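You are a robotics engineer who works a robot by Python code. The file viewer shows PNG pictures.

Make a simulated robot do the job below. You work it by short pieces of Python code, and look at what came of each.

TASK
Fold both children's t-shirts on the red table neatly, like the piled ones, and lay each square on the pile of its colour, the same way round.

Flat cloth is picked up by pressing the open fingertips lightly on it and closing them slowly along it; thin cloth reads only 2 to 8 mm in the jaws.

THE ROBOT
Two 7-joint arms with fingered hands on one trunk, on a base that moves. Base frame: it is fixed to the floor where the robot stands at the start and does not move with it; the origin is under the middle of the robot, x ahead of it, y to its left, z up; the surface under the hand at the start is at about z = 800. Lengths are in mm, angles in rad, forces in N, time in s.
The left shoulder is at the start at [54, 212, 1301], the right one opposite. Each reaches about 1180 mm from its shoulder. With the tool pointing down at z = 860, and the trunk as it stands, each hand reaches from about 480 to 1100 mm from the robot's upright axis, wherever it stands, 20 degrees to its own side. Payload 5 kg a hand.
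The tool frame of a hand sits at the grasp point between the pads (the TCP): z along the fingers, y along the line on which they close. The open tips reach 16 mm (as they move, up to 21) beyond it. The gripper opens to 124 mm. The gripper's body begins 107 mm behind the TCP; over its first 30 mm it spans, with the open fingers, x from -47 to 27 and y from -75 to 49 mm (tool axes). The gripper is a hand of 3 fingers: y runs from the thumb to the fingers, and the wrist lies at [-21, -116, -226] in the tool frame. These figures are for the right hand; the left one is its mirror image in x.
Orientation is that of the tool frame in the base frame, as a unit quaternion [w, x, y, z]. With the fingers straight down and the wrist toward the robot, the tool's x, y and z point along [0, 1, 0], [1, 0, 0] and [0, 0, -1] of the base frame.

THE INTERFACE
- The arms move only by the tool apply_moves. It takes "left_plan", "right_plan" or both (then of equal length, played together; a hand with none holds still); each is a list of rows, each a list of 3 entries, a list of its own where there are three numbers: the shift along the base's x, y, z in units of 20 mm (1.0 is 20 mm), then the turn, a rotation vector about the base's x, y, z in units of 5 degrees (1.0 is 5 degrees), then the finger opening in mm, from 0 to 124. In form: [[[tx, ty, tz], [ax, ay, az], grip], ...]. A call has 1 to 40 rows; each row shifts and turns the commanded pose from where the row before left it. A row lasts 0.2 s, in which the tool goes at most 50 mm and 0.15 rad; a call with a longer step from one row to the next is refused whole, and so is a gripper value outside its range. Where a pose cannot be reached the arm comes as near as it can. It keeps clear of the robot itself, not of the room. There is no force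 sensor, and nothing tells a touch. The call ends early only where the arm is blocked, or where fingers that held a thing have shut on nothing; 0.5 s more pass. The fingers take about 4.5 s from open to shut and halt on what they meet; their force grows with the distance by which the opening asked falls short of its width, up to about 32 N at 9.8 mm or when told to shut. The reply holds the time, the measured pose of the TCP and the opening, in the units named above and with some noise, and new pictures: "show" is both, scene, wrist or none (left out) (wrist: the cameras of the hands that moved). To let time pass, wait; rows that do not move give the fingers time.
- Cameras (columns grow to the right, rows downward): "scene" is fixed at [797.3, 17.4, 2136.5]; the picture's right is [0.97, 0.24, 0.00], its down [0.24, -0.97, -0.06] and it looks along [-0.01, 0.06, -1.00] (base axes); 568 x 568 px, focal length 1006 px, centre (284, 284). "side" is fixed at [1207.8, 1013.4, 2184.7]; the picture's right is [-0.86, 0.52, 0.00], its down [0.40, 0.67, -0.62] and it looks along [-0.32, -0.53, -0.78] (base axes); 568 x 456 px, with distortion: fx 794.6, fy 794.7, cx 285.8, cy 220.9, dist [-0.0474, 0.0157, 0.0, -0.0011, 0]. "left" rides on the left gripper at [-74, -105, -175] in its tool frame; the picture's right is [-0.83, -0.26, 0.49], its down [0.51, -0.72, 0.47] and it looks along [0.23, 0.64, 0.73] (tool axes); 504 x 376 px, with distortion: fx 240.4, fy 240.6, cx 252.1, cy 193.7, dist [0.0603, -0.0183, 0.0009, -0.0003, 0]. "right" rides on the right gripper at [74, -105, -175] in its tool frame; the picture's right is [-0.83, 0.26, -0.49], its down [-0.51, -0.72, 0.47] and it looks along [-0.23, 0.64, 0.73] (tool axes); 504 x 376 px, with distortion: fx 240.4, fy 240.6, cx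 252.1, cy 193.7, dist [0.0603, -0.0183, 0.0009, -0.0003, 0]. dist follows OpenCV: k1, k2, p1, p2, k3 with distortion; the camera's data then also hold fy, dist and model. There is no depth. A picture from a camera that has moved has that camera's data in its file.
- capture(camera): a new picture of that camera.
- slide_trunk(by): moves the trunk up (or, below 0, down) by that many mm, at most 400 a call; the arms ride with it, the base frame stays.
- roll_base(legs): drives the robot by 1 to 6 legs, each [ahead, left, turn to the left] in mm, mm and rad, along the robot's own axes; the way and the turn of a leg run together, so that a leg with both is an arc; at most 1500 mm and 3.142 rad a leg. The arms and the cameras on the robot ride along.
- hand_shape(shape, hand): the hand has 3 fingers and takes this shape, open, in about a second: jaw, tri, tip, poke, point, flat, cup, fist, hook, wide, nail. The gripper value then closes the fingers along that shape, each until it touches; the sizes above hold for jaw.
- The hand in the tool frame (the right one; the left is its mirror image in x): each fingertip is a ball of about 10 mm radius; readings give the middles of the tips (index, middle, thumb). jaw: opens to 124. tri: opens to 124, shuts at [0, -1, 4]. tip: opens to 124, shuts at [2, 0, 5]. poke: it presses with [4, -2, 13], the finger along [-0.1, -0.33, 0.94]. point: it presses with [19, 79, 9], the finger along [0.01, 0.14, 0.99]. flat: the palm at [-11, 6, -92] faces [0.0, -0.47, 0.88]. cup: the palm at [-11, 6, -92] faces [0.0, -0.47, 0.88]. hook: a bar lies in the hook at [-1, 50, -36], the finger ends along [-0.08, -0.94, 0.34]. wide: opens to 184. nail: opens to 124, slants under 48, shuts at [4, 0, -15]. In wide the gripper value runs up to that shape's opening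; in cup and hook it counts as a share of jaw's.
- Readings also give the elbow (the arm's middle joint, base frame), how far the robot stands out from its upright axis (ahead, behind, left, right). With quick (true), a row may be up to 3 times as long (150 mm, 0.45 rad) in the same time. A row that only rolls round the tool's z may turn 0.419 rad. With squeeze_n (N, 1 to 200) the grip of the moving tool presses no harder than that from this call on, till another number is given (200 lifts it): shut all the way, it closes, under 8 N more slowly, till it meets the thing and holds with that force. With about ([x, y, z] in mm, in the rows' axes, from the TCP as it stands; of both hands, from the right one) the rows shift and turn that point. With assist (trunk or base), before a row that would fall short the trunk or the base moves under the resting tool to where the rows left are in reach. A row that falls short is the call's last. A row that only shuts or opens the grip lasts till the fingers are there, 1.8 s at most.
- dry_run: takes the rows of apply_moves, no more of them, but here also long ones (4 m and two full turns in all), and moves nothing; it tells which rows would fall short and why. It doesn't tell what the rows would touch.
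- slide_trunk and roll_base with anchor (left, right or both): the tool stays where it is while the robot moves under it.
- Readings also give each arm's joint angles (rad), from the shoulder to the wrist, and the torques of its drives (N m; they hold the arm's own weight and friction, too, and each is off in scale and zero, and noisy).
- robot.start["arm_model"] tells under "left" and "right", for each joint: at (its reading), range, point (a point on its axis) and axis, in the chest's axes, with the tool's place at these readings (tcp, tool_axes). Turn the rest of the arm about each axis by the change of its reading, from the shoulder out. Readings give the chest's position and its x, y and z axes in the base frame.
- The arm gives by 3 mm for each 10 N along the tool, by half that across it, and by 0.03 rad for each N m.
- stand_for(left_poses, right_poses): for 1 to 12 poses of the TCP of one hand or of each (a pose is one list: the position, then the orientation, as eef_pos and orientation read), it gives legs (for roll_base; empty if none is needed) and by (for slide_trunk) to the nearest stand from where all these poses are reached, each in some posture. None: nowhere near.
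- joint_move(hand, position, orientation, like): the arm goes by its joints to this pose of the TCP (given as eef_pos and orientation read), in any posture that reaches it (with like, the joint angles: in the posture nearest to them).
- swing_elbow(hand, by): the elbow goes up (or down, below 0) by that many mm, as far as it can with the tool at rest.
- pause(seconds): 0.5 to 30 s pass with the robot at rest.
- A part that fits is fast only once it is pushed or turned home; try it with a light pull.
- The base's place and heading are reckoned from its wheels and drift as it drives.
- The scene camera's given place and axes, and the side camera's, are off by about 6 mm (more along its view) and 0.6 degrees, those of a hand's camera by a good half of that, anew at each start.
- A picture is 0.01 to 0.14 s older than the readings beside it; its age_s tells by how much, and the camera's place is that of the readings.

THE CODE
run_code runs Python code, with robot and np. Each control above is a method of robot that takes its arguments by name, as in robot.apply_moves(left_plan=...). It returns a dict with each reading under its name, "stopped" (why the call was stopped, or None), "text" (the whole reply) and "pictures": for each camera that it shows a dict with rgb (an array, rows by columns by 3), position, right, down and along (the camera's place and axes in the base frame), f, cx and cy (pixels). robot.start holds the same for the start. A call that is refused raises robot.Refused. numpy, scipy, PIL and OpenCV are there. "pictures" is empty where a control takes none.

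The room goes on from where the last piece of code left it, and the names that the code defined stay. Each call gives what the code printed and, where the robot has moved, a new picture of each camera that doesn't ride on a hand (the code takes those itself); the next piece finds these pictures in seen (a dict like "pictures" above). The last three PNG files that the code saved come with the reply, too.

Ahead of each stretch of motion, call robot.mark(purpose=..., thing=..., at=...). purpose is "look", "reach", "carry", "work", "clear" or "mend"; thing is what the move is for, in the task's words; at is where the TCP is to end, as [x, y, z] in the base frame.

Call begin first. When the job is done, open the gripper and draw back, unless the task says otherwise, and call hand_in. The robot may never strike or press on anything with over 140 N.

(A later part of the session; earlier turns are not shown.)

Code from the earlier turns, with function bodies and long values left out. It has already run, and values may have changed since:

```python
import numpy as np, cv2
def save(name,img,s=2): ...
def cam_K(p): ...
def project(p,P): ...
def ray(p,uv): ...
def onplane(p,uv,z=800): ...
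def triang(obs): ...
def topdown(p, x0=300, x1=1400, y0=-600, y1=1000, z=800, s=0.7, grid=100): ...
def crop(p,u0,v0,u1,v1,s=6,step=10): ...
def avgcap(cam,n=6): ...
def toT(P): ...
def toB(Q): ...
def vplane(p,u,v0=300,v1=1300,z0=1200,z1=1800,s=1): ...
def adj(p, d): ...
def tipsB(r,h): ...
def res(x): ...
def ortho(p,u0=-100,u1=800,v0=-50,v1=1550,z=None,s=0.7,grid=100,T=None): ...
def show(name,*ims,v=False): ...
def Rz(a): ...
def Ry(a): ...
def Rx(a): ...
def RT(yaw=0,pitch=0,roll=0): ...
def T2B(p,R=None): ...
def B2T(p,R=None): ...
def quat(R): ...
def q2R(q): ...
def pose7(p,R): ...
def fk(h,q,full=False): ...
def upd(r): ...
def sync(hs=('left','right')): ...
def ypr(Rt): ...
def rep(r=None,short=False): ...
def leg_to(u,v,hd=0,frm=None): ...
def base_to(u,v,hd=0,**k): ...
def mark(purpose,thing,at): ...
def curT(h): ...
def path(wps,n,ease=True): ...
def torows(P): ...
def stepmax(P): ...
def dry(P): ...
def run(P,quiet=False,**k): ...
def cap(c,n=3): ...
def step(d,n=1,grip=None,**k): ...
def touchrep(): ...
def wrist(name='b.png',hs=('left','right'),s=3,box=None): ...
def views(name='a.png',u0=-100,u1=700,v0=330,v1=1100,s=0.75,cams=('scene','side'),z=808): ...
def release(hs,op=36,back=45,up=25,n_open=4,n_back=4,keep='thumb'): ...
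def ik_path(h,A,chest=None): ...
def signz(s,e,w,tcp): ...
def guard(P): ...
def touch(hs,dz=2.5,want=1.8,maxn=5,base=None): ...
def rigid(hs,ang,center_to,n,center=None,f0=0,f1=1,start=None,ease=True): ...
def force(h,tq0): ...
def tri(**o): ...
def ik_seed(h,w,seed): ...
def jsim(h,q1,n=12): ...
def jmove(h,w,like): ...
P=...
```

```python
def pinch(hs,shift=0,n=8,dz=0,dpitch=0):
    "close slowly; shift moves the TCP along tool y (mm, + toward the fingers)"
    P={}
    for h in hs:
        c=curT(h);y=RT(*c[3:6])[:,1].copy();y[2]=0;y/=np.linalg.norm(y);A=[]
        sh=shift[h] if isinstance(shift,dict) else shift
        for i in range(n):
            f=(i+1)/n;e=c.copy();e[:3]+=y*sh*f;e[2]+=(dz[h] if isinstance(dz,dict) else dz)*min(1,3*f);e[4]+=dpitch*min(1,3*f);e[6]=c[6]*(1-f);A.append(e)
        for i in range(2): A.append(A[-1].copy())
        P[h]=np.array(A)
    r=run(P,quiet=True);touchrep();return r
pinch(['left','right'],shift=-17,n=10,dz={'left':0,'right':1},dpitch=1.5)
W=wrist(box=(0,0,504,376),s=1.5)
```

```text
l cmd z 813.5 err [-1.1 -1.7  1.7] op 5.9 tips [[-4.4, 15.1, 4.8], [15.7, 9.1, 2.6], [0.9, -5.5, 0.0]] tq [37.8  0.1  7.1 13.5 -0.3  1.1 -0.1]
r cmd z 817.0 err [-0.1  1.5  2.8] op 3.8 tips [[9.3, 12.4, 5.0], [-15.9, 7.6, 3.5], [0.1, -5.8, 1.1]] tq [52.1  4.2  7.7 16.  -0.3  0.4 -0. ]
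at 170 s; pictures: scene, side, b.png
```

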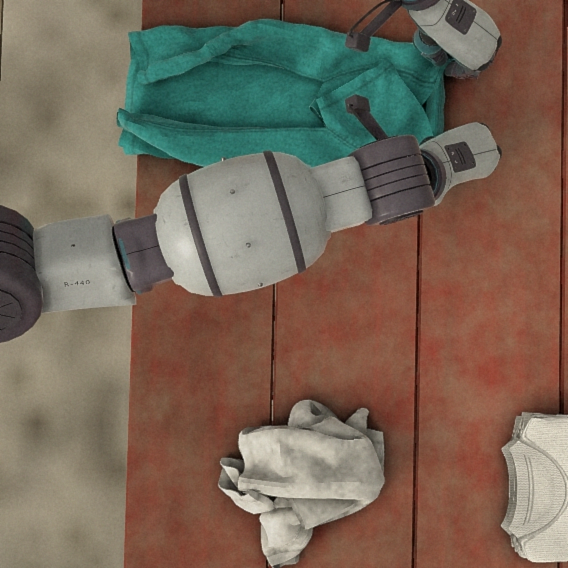

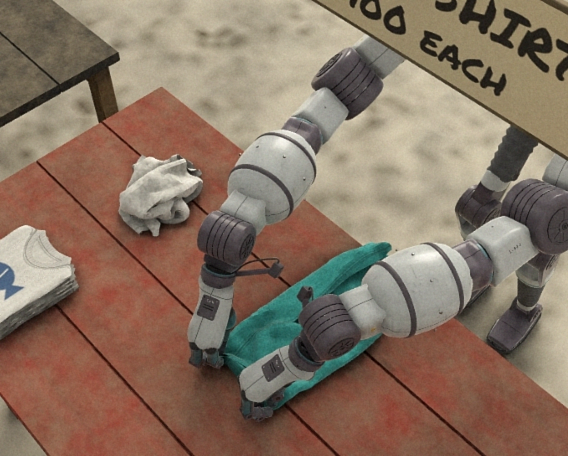

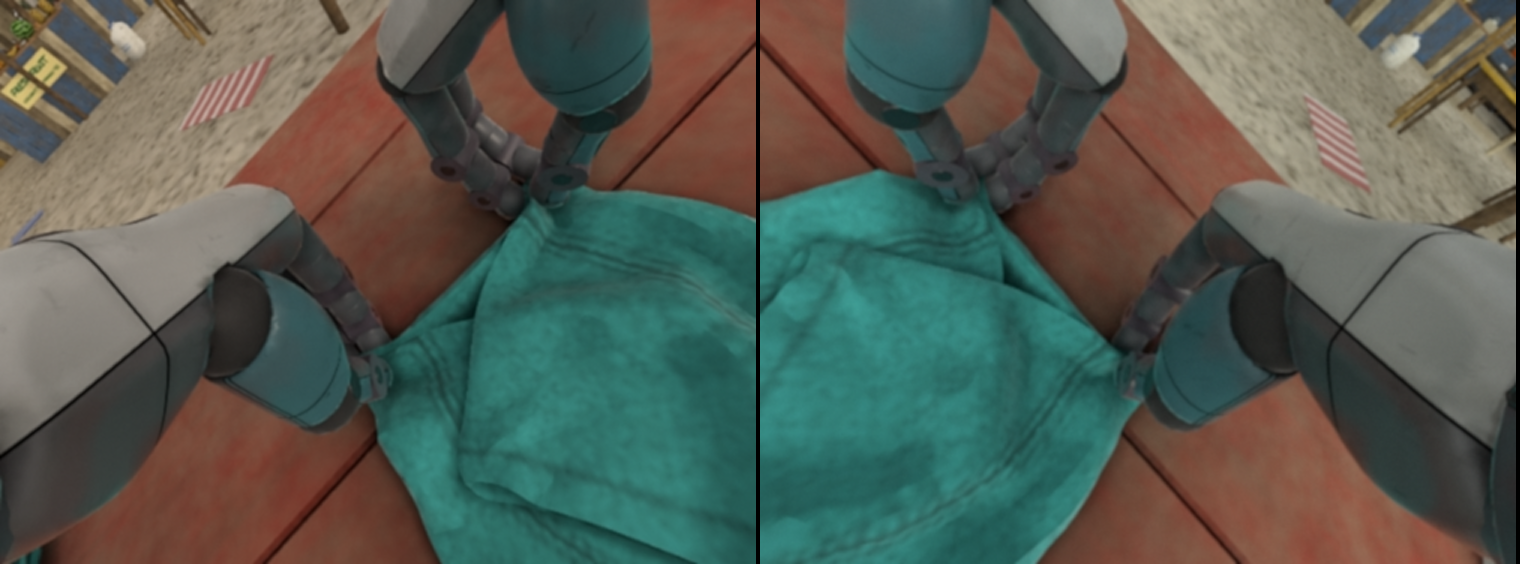

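```python
mark('work','teal t-shirt: fold in half',[0,782,850])
def pair(u,v,z,pitch,yaw=20,half=75.5,g=0,dyaw=0):
    d=np.array([-np.sin(np.radians(dyaw)),np.cos(np.radians(dyaw))])*half
    return [u+d[0],v+d[1],z,-yaw+dyaw,pitch,0,g],[u-d[0],v-d[1],z,yaw+dyaw,pitch,0,g]
def pairs(L):
    l=[pair(*a) if not isinstance(a,dict) else pair(**a) for a in L]; return {'left':[x[0] for x in l],'right':[x[1] for x in l]}
P=path(pairs([(392,757,865,2),(345,760,930,10),(275,764,972,20),(205,769,985,28)]),11)
if guard(P) and dry(P):
    run(P)
    V=views(u0=-100,u1=500,v0=600,v1=1000,s=1.2)
    W=wrist(box=(0,0,504,376),s=1.5)
```

```text
guard left top under sign 1195 elbow end [-300. 1158.  914.] min elbow z 914 ik err 0
 guard right top under sign 1195 elbow end [-298.  344.  955.] min elbow z 955 ik err 0
step [34.81   0.074]
every row is in reach
left [203.9 844.2 984.6] ypr [-19.9  27.9   0.1] err [-1.1 -0.3 -0.4] open 2.2 elbow [-298. 1165.  918.] q [ 0.85  0.39 -0.48  1.94  0.29 -1.05  0.33]
right [205.1 694.  985.7] ypr [19.8 27.8 -0.1] err [0.1 0.5 0.7] open 2.1 elbow [-296.  345.  955.] q [ 0.9   0.55 -0.56  1.94  0.36 -0.99  0.44]
base [-585.2  786.9] 0.1 chest [-554.  788. 1308.] t 174.0
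at 175 s; pictures: scene, side, a.png, b.png
```

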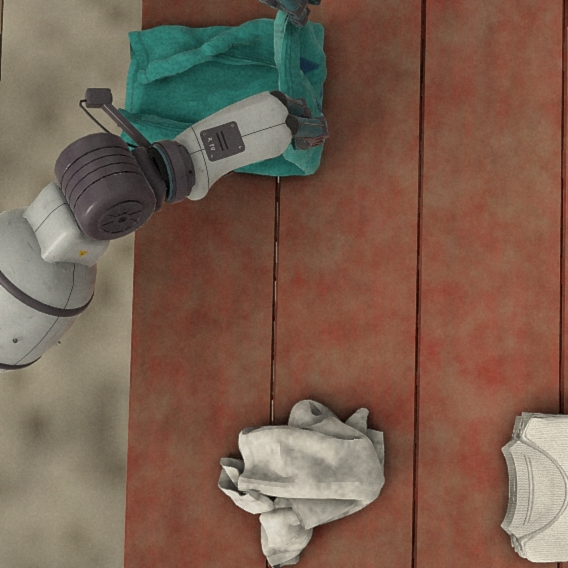

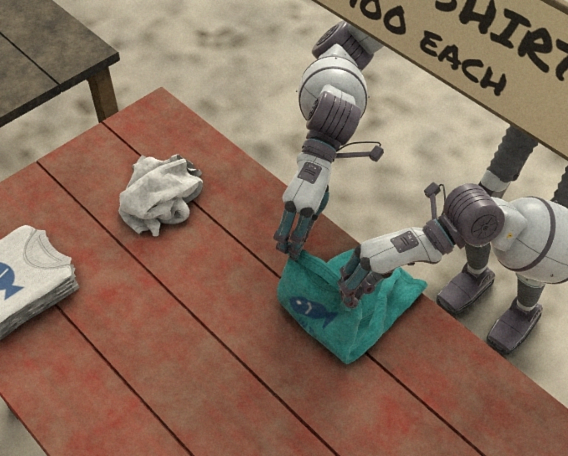

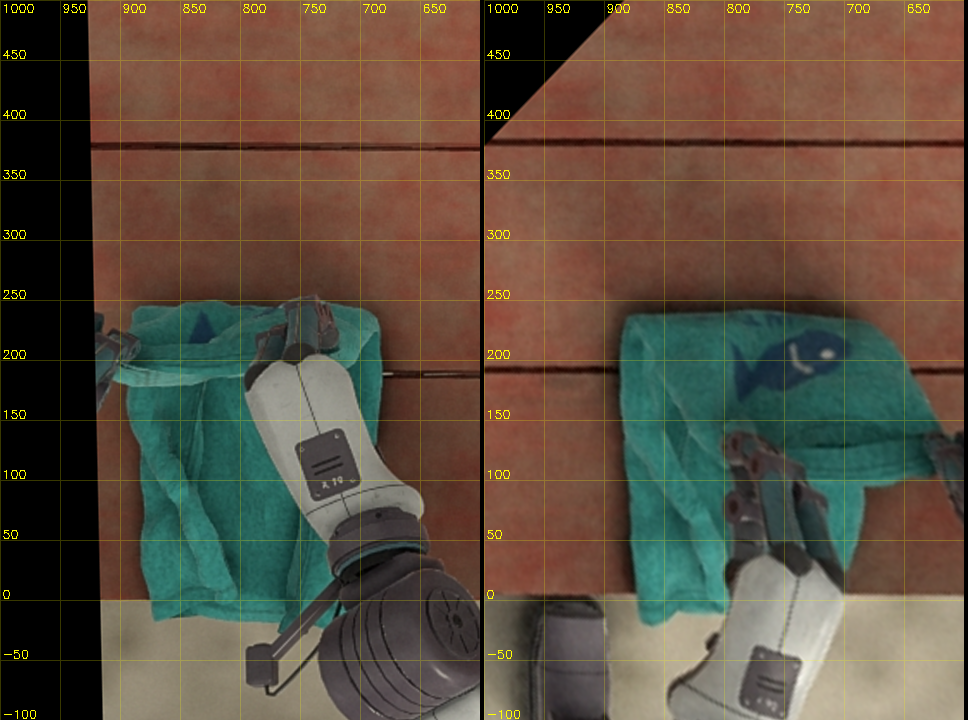

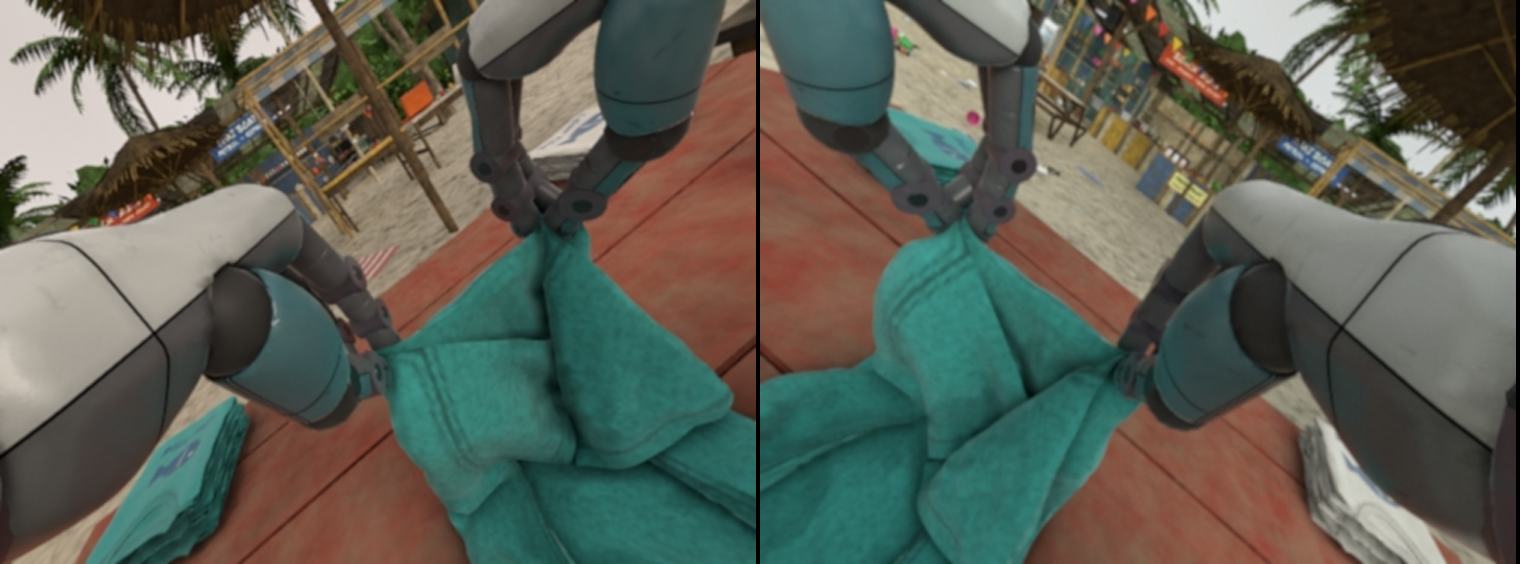

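```python
show('a.png',crop(W['left'],240,130,504,376,4))
show('b.png',crop(W['right'],0,130,290,376,4))
show('c.png',crop(V['side'],260,220,440,380,5))
```

```text
at 175 s; pictures: a.png, b.png, c.png
```

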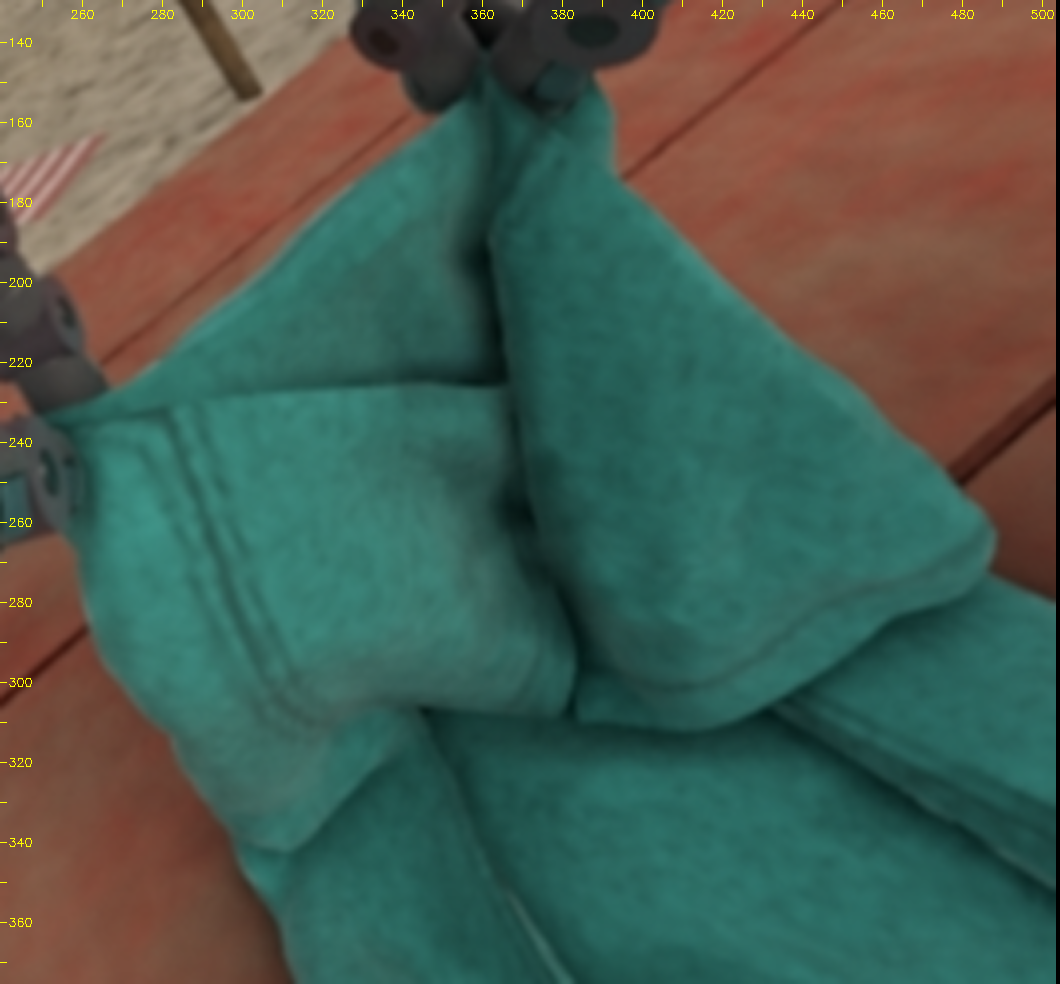

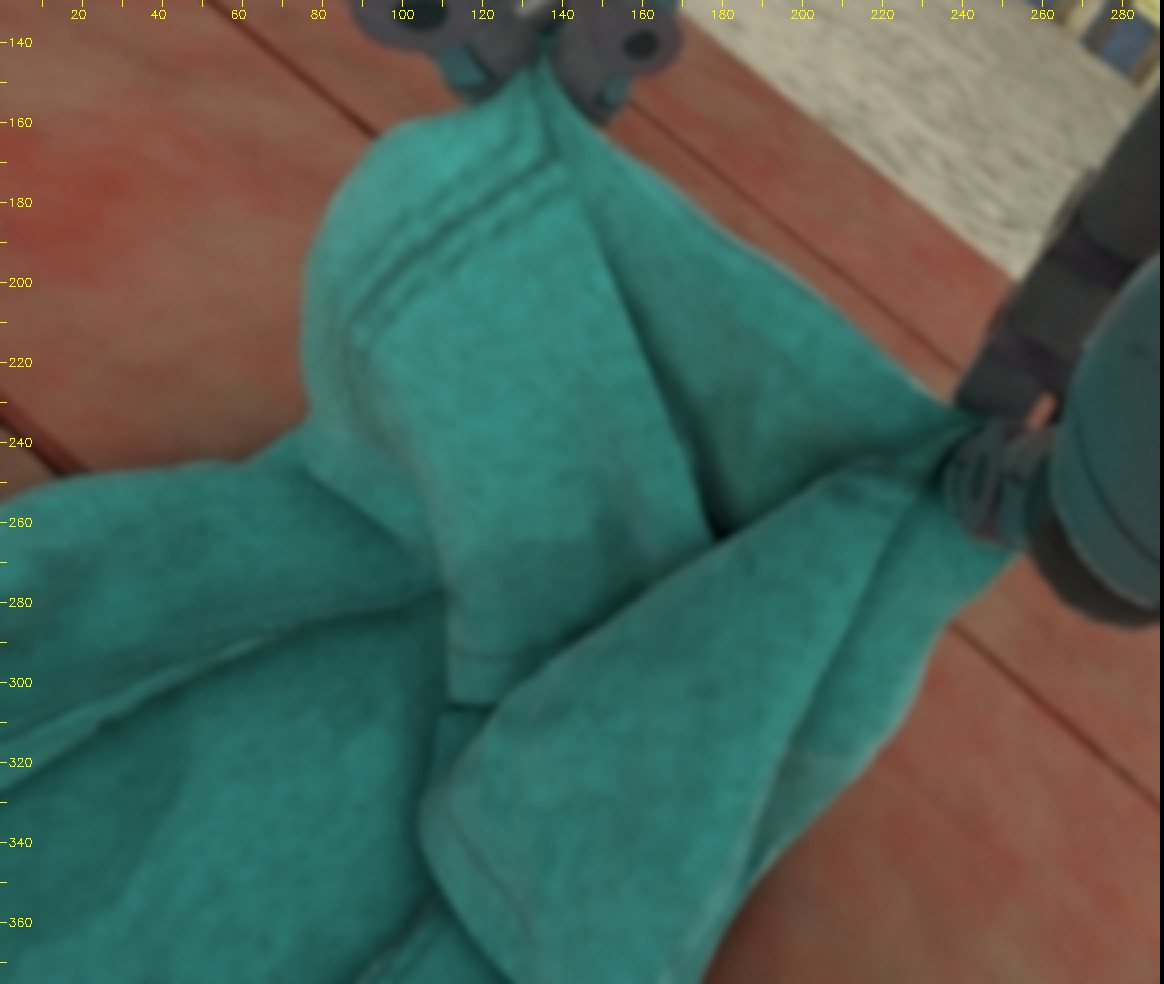

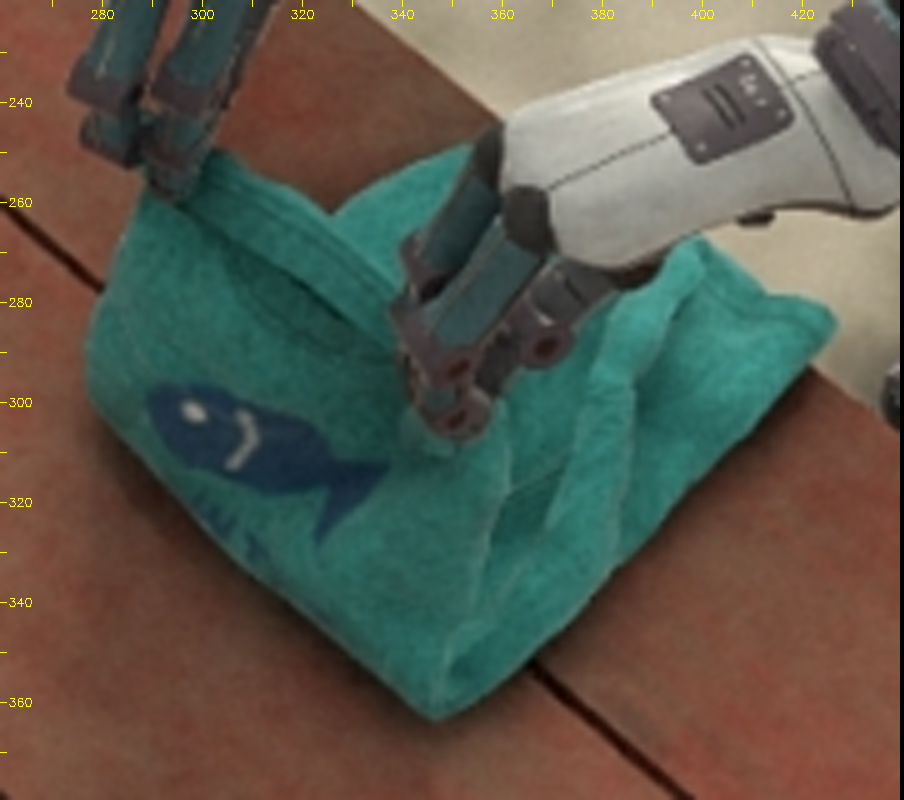

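```python
P=path(pairs([(125,773,968,35),(50,778,918,42),(5,781,872,47),(-6,782,852,48)]),10)
if guard(P) and dry(P):
    run(P)
    V=views(u0=-100,u1=350,v0=600,v1=1000,s=1.5,z=825)
    W=wrist(box=(0,0,504,376),s=1.5)
    show('c.png',crop(V['side'],290,200,460,360,5))
```

```text
guard left top under sign 1197 elbow end [-620. 1160.  857.] min elbow z 857 ik err 0
 guard right top under sign 1198 elbow end [-612.  386.  868.] min elbow z 868 ik err 0
step [35.441  0.05 ]
every row is in reach
left [ -7.  858.1 851.3] ypr [-20.5  47.7   0.5] err [-1.   0.6 -0.7] open 2.1 elbow [-621. 1160.  857.] q [ 0.1   0.37 -0.34  2.18 -0.18 -0.34  0.41]
right [ -6.2 706.5 852.2] ypr [20.3 47.5 -0.4] err [-0.2  0.   0.2] open 2.1 elbow [-611.  385.  868.] q [ 0.12  0.44 -0.36  2.18 -0.29 -0.35  0.58]
base [-585.1  786.9] 0.1 chest [-554.  788. 1309.] t 177.1
at 178 s; pictures: scene, side, a.png, b.png, c.png
```

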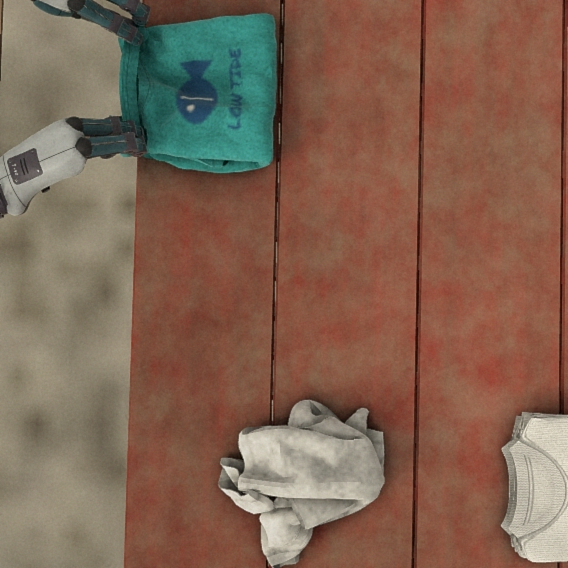

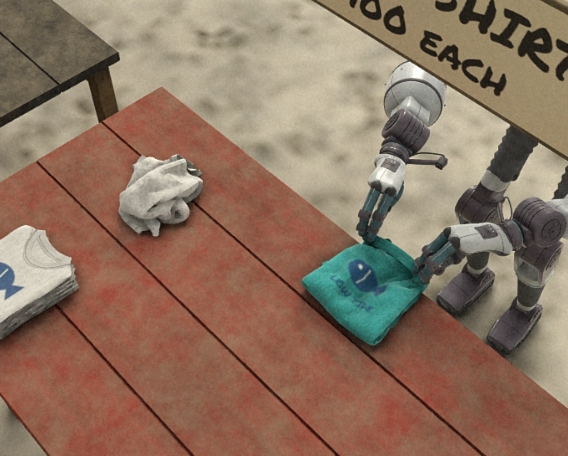

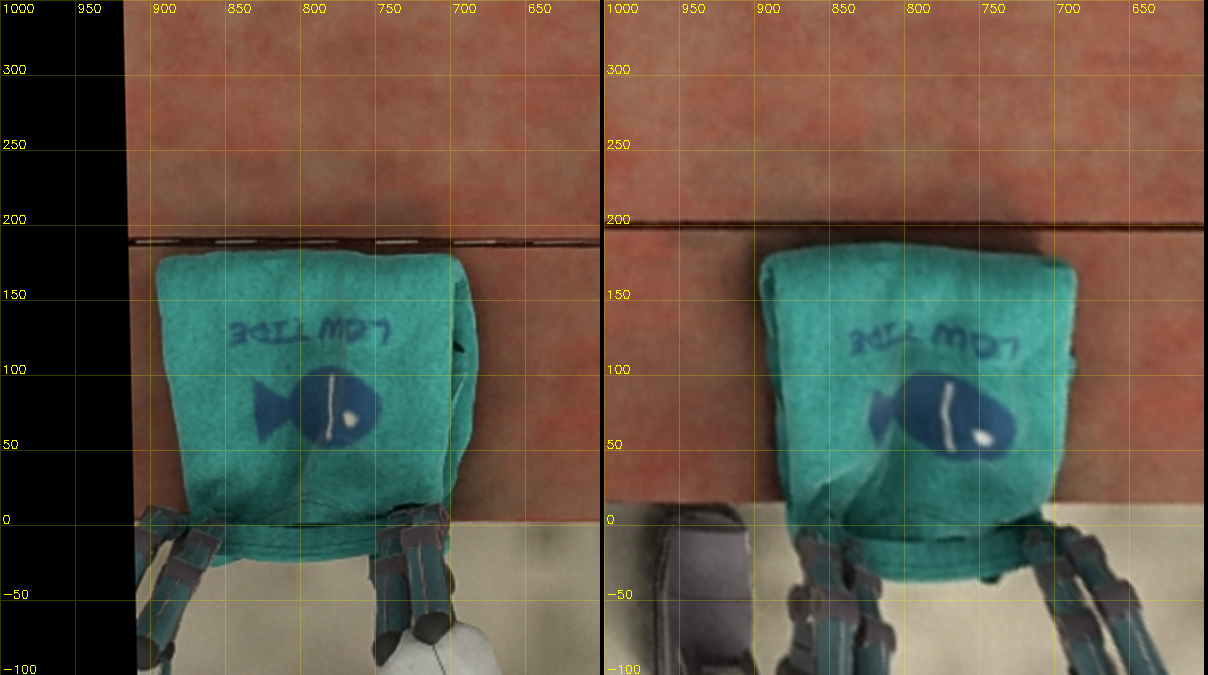

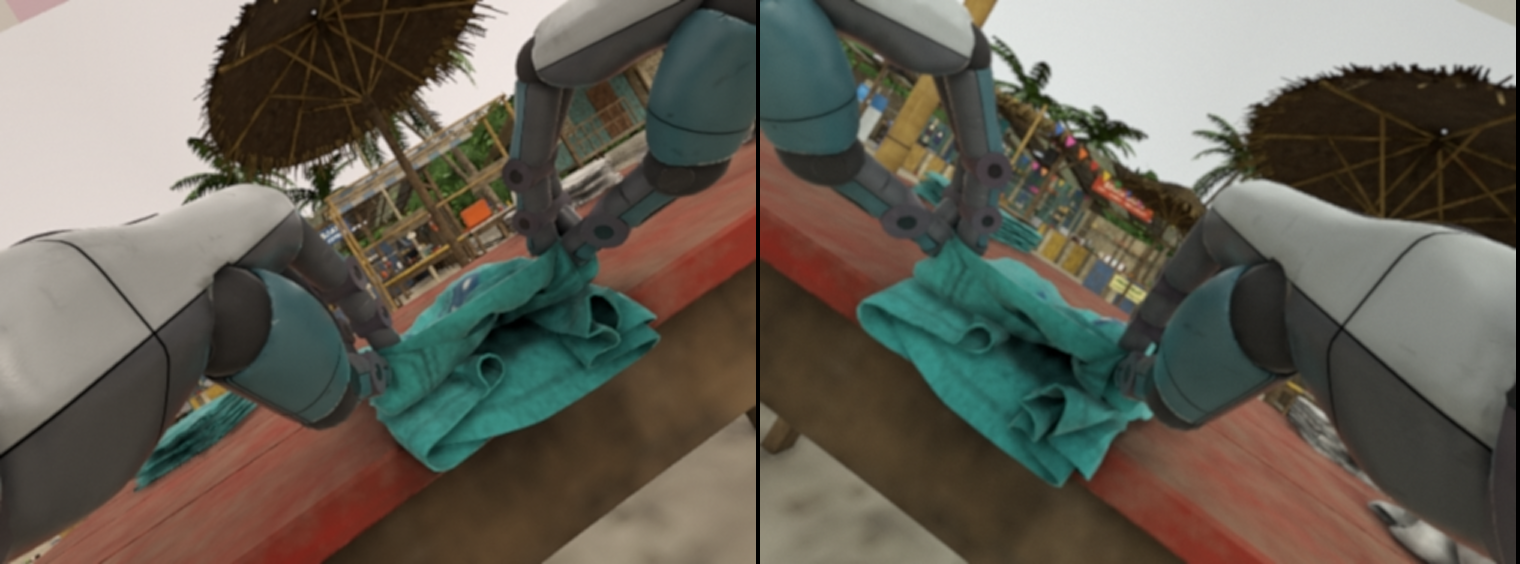

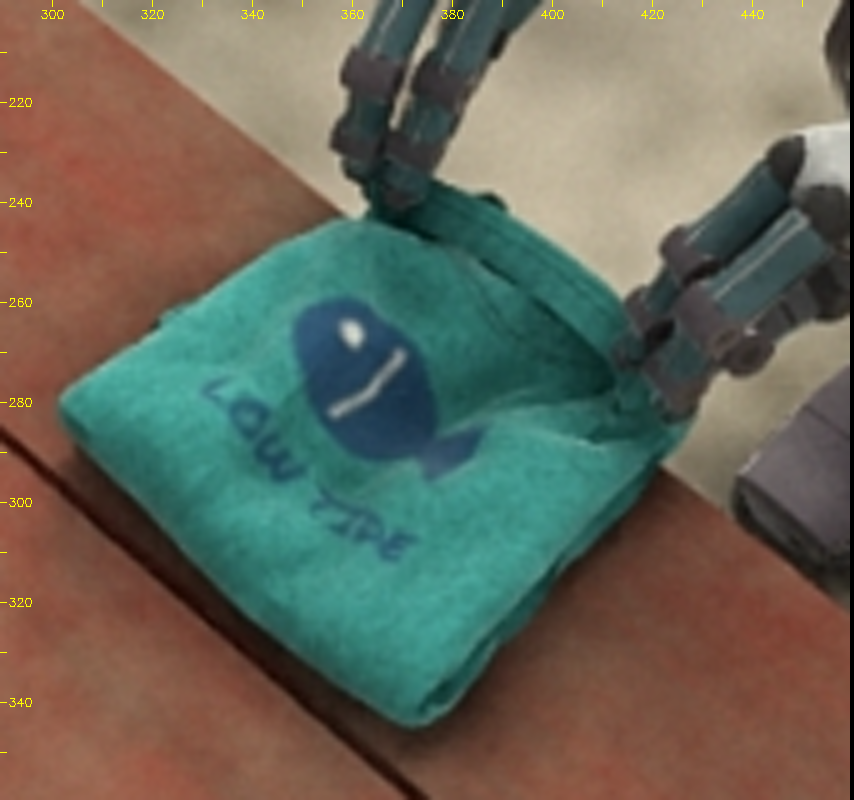

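```python
mark('clear','teal t-shirt',[-60,782,870])
P=path(pairs([dict(u=-12,v=780,z=840,pitch=56,half=78)]),3); 
if dry(P): run(P,quiet=True)
P=release(['left','right'],op=40,back=45,up=0,keep='thumb')
if dry(P):
    run(P)
    V=views(u0=-120,u1=300,v0=600,v1=1000,s=1.5,z=830)
    W=wrist(box=(0,0,504,376),s=1.5)
    show('c.png',crop(V['side'],290,200,460,360,5))
```

```text
step [6.289 0.062]
every row is in reach
step [11.25  0.  ]
every row is in reach
left [-37.9 867.4 881.6] ypr [-20.2  55.7   0.3] err [-1.4  0.5 -0.1] open 37.8 elbow [-674. 1141.  864.] q [-0.02  0.32 -0.26  2.22 -0.22 -0.16  0.4 ]
right [-36.2 693.3 882.8] ypr [19.8 55.8 -0. ] err [0.3 0.2 1.1] open 39.0 elbow [-670.  412.  871.] q [-0.01  0.37 -0.26  2.23 -0.35 -0.16  0.58]
base [-585.2  786.9] 0.1 chest [-554.  788. 1308.] t 181.4
at 182 s; pictures: scene, side, a.png, b.png, c.png
```

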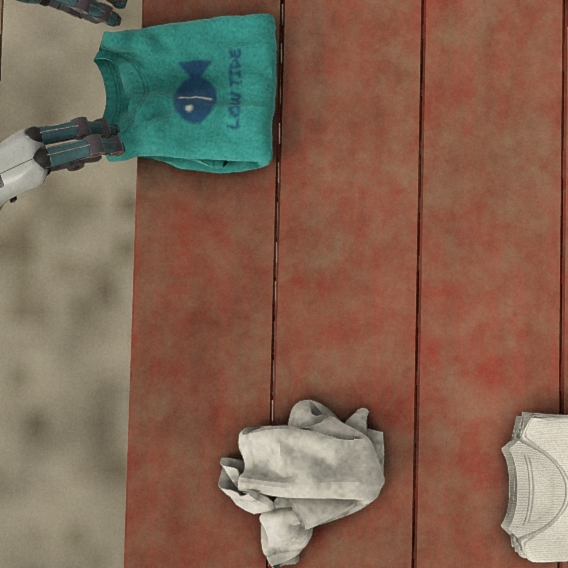

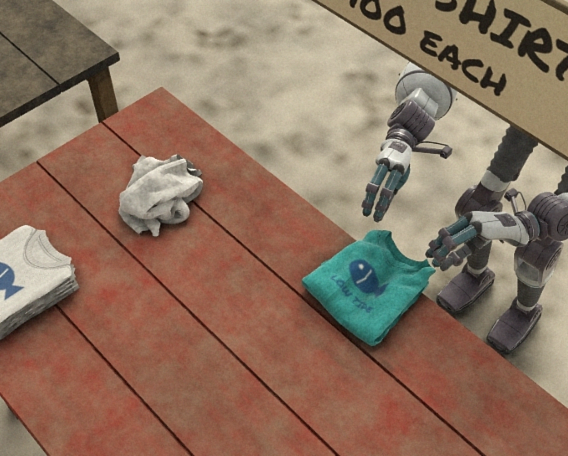

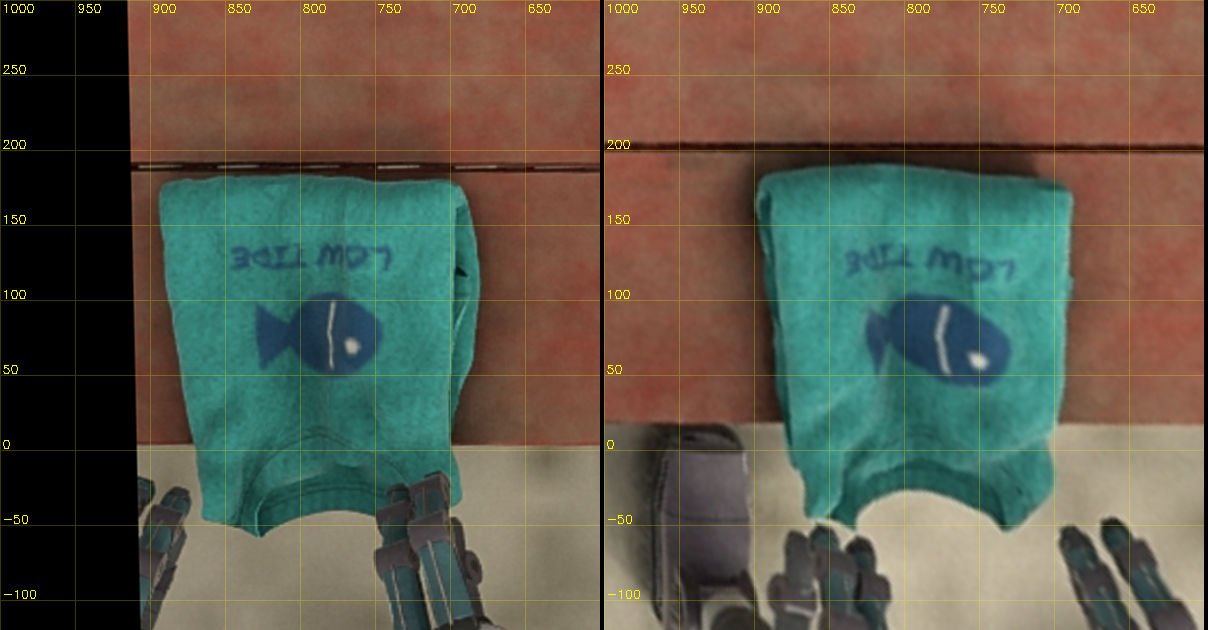

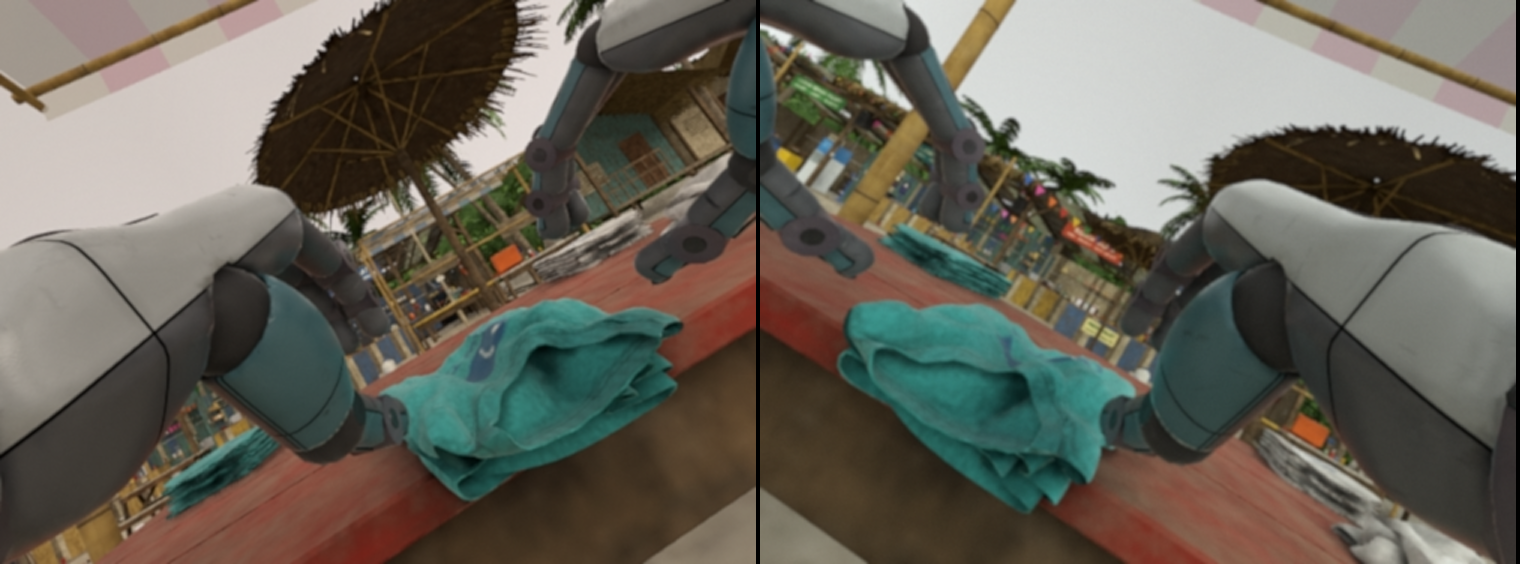

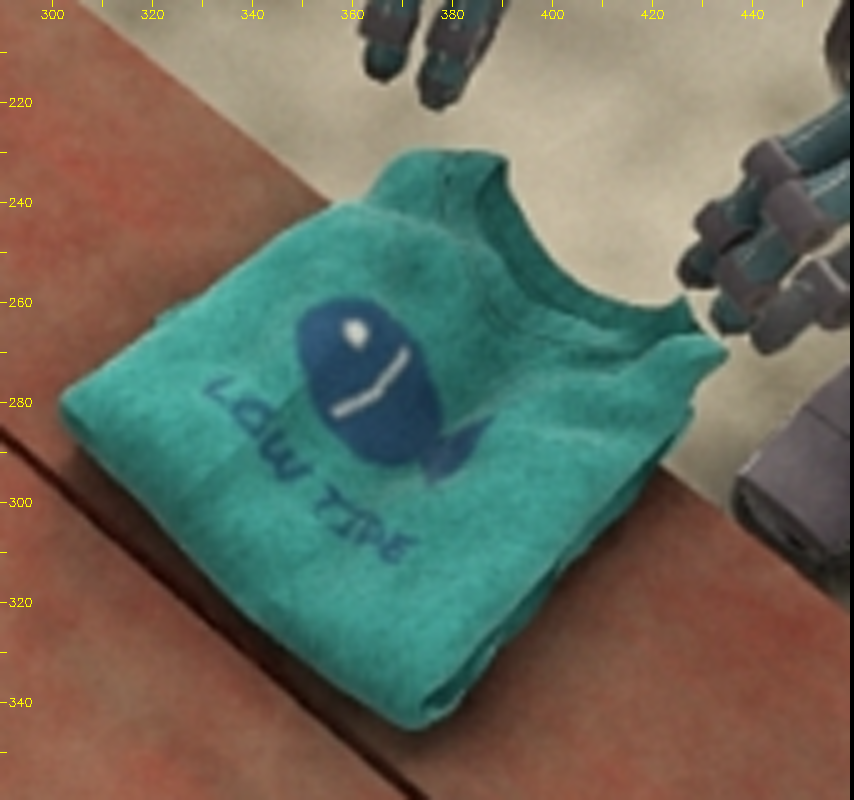

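```python
import inspect
V=views(u0=-150,u1=300,v0=600,v1=960,s=2.0,z=830)
W=wrist()
rep()
```

```text
left [-37.9 867.4 881.6] ypr [-20.2  55.7   0.3] err [-1.4  0.5 -0.1] open 37.8 elbow [-674. 1141.  864.] q [-0.02  0.32 -0.26  2.22 -0.22 -0.16  0.4 ]
right [-36.2 693.3 882.8] ypr [19.8 55.8 -0. ] err [0.3 0.2 1.1] open 39.0 elbow [-670.  412.  871.] q [-0.01  0.37 -0.26  2.23 -0.35 -0.16  0.58]
base [-585.2  786.9] 0.1 chest [-554.  788. 1308.] t 181.4
at 182 s; pictures: a.png, b.png
```

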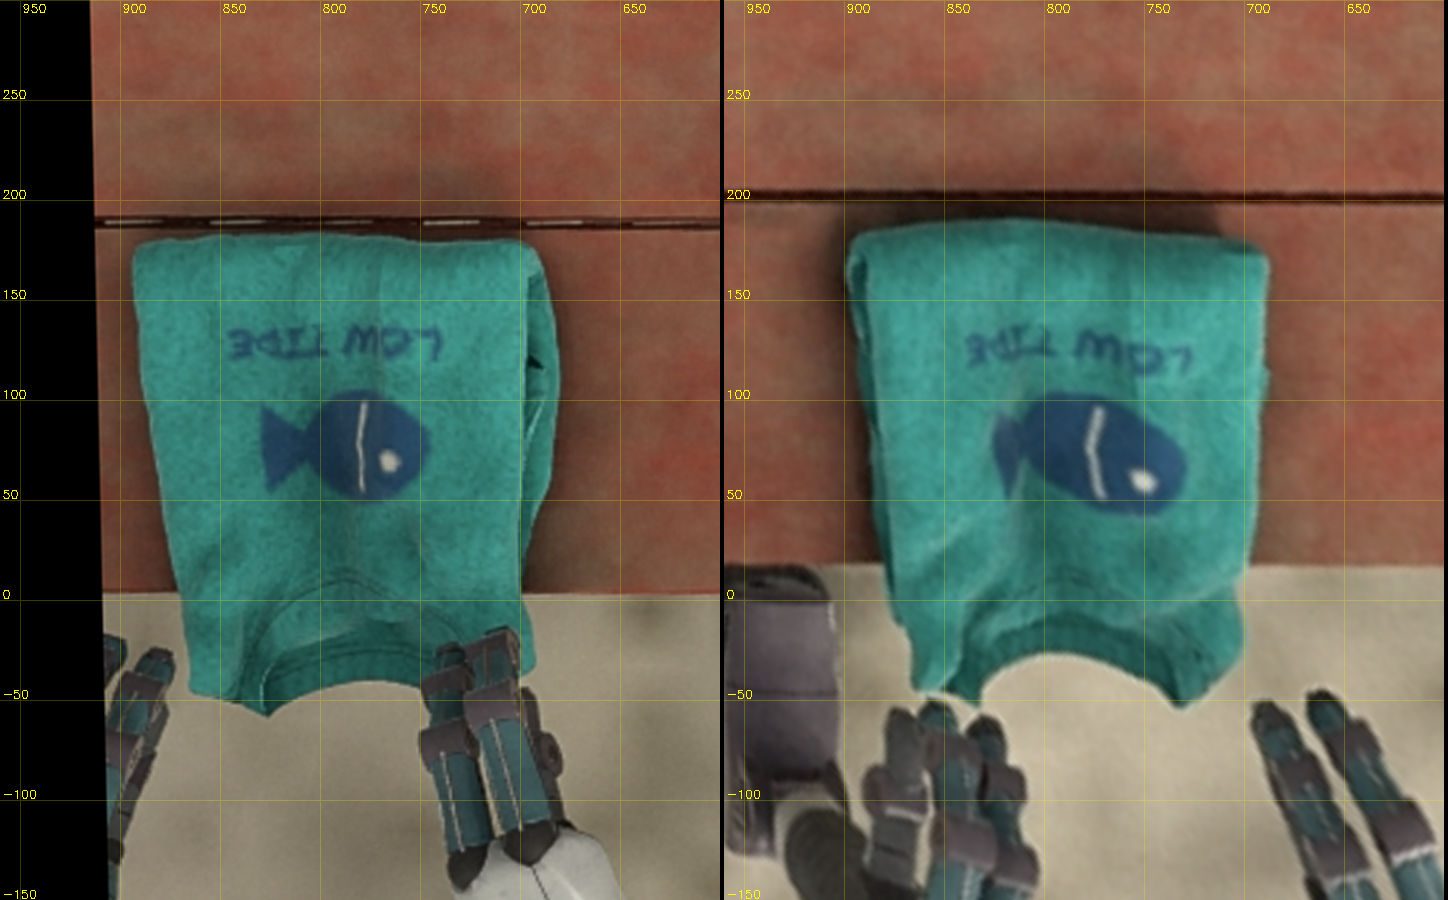

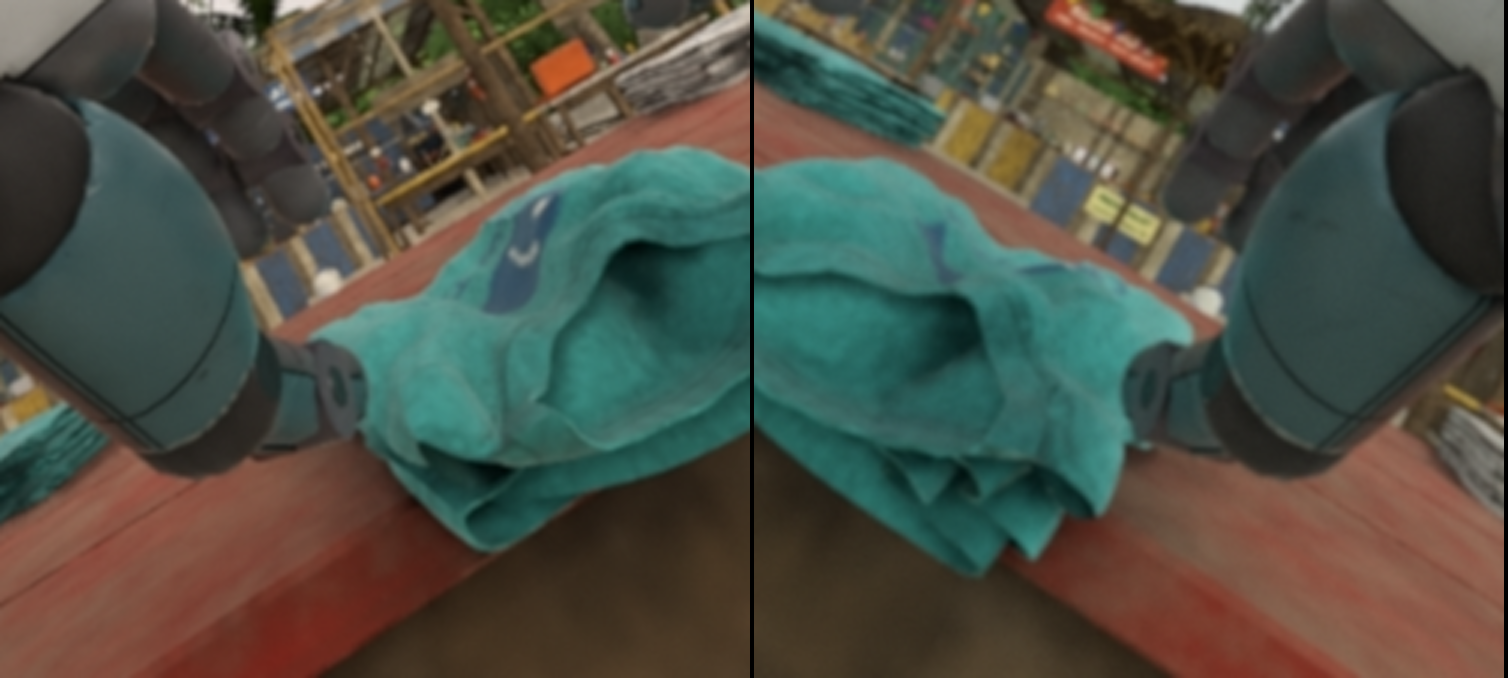

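```python
show('b.png',crop(W['left'],230,180,504,376,s=4),crop(W['right'],0,180,274,376,s=4),v=True)
show('a.png',crop(W['left'],0,0,504,376,s=1.5,step=0),crop(W['right'],0,0,504,376,s=1.5,step=0))
```

```text
at 182 s; pictures: b.png, a.png
```

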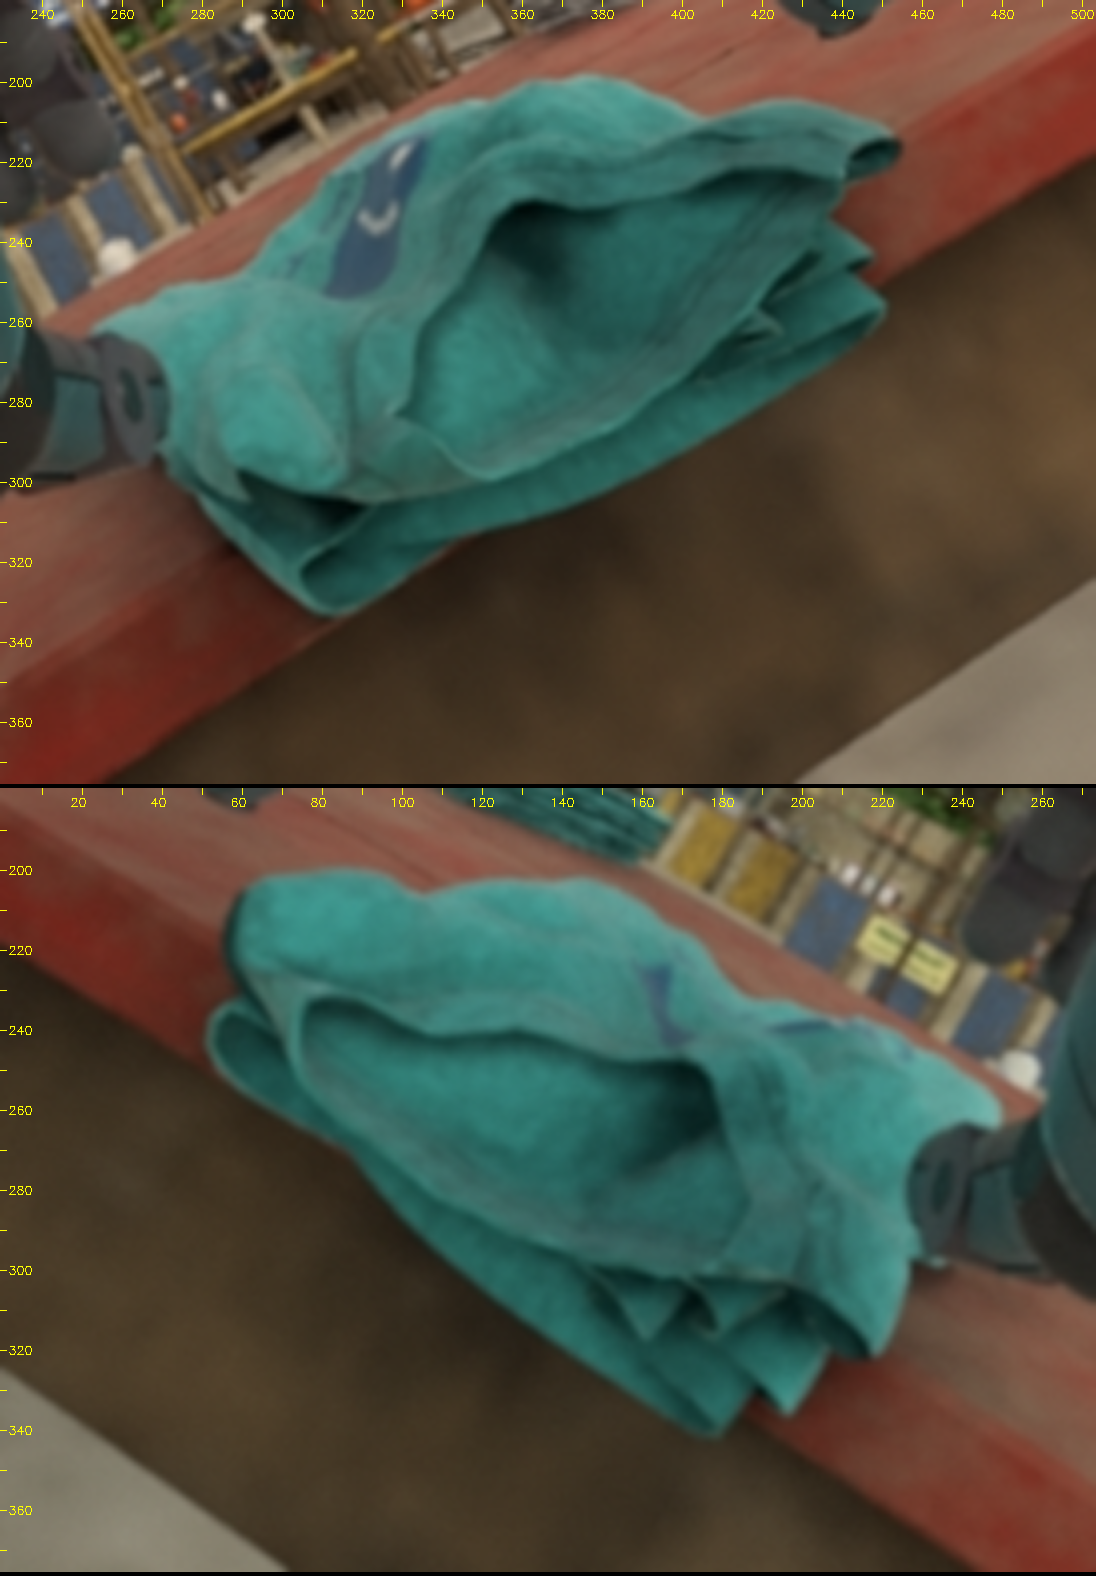

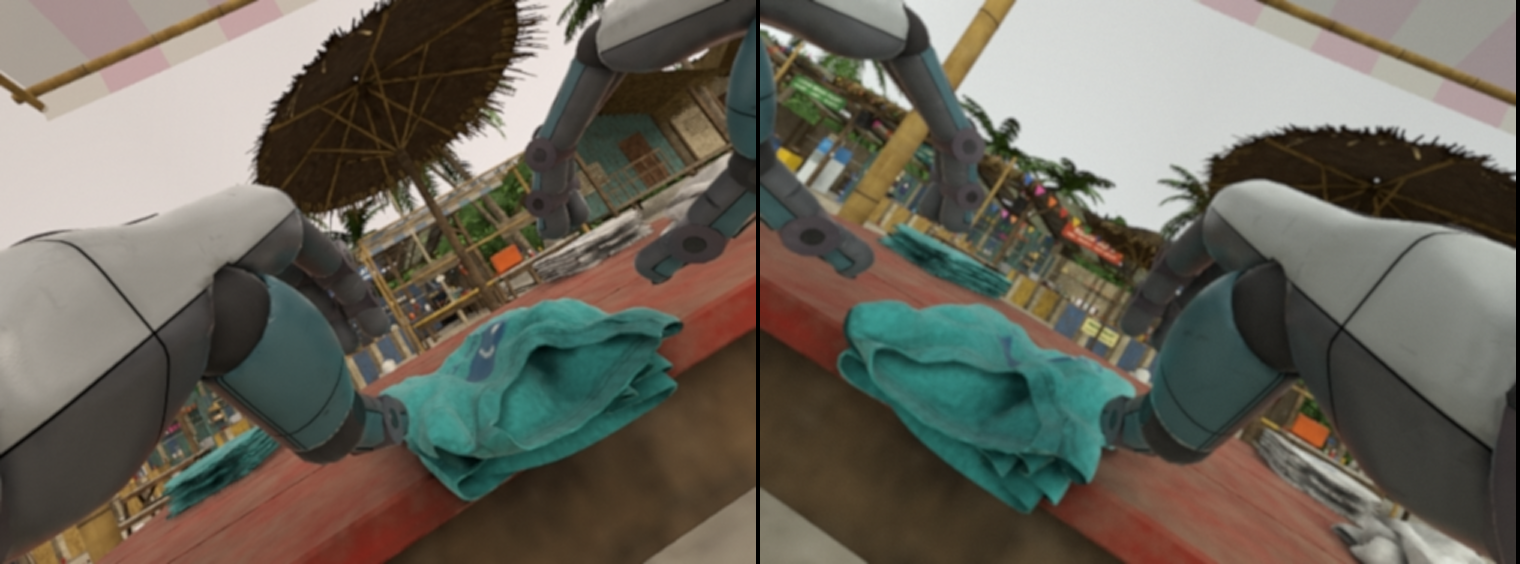

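```python
print('hem L top',tri(left=(305,323),right=(58,235)))
print('hem L bottom',tri(left=(313,333),right=(53,249)))
print('hem R bottom',tri(left=(450,258),right=(179,341)))
print('hem R 2nd',tri(left=(447,244),right=(197,335)))
print('shoulder R',tri(left=(454,216),right=(217,321)))
print('inner1',tri(left=(416,268),right=(161,316)))
print('inner2',tri(left=(424,262),right=(179,316)))
print('collar L',tri(left=(350,297),right=(76,250)))
print('collar R',tri(left=(440,224),right=(181,300)))
# table edge points for check
for h,px in (('left',(288,316)),('left',(240,346)),('left',(440,234)),('left',(500,194)),('right',(220,321)),('right',(270,352)),('right',(50,226)),('right',(2,197))):
    print(h,px,np.round(B2T(onplane(W[h],px,802)),1))
```

```text
hem L top (array([-23.3, 858.2, 797.2]), array([3.4, 3.4]))
hem L bottom (array([-20.2, 856.3, 784.4]), array([2.4, 2.4]))
hem R bottom (array([-20.2, 709.3, 775.4]), array([2.9, 2.9]))
hem R 2nd (array([-12.2, 698.1, 783.5]), array([3.1, 3.1]))
shoulder R (array([-29. , 688.5, 808.7]), array([3.4, 3.4]))
inner1 (array([ -9.3, 736.7, 778.9]), array([3.2, 3.2]))
inner2 (array([ -2.6, 723. , 780.5]), array([6.9, 6.9]))
collar L (array([-50.9, 818.1, 806.4]), array([3.1, 3.1]))
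collar R (array([-52.7, 721.5, 817.3]), array([2.6, 2.6]))
left (288, 316) [[-12.6 868.3 802. ]]
left (240, 346) [[ -9.4 919.6 802. ]]
left (440, 234) [[-38.3 715.7 802. ]]
left (500, 194) [[-32.9 640.9 802. ]]
right (220, 321) [[  2.5 685.4 802. ]]
right (270, 352) [[  5.7 629.3 802. ]]
right (50, 226) [[-18.3 872.7 802. ]]
right (2, 197) [[-18.4 930.5 802. ]]
at 182 s; pictures: none, as the robot has not moved
```

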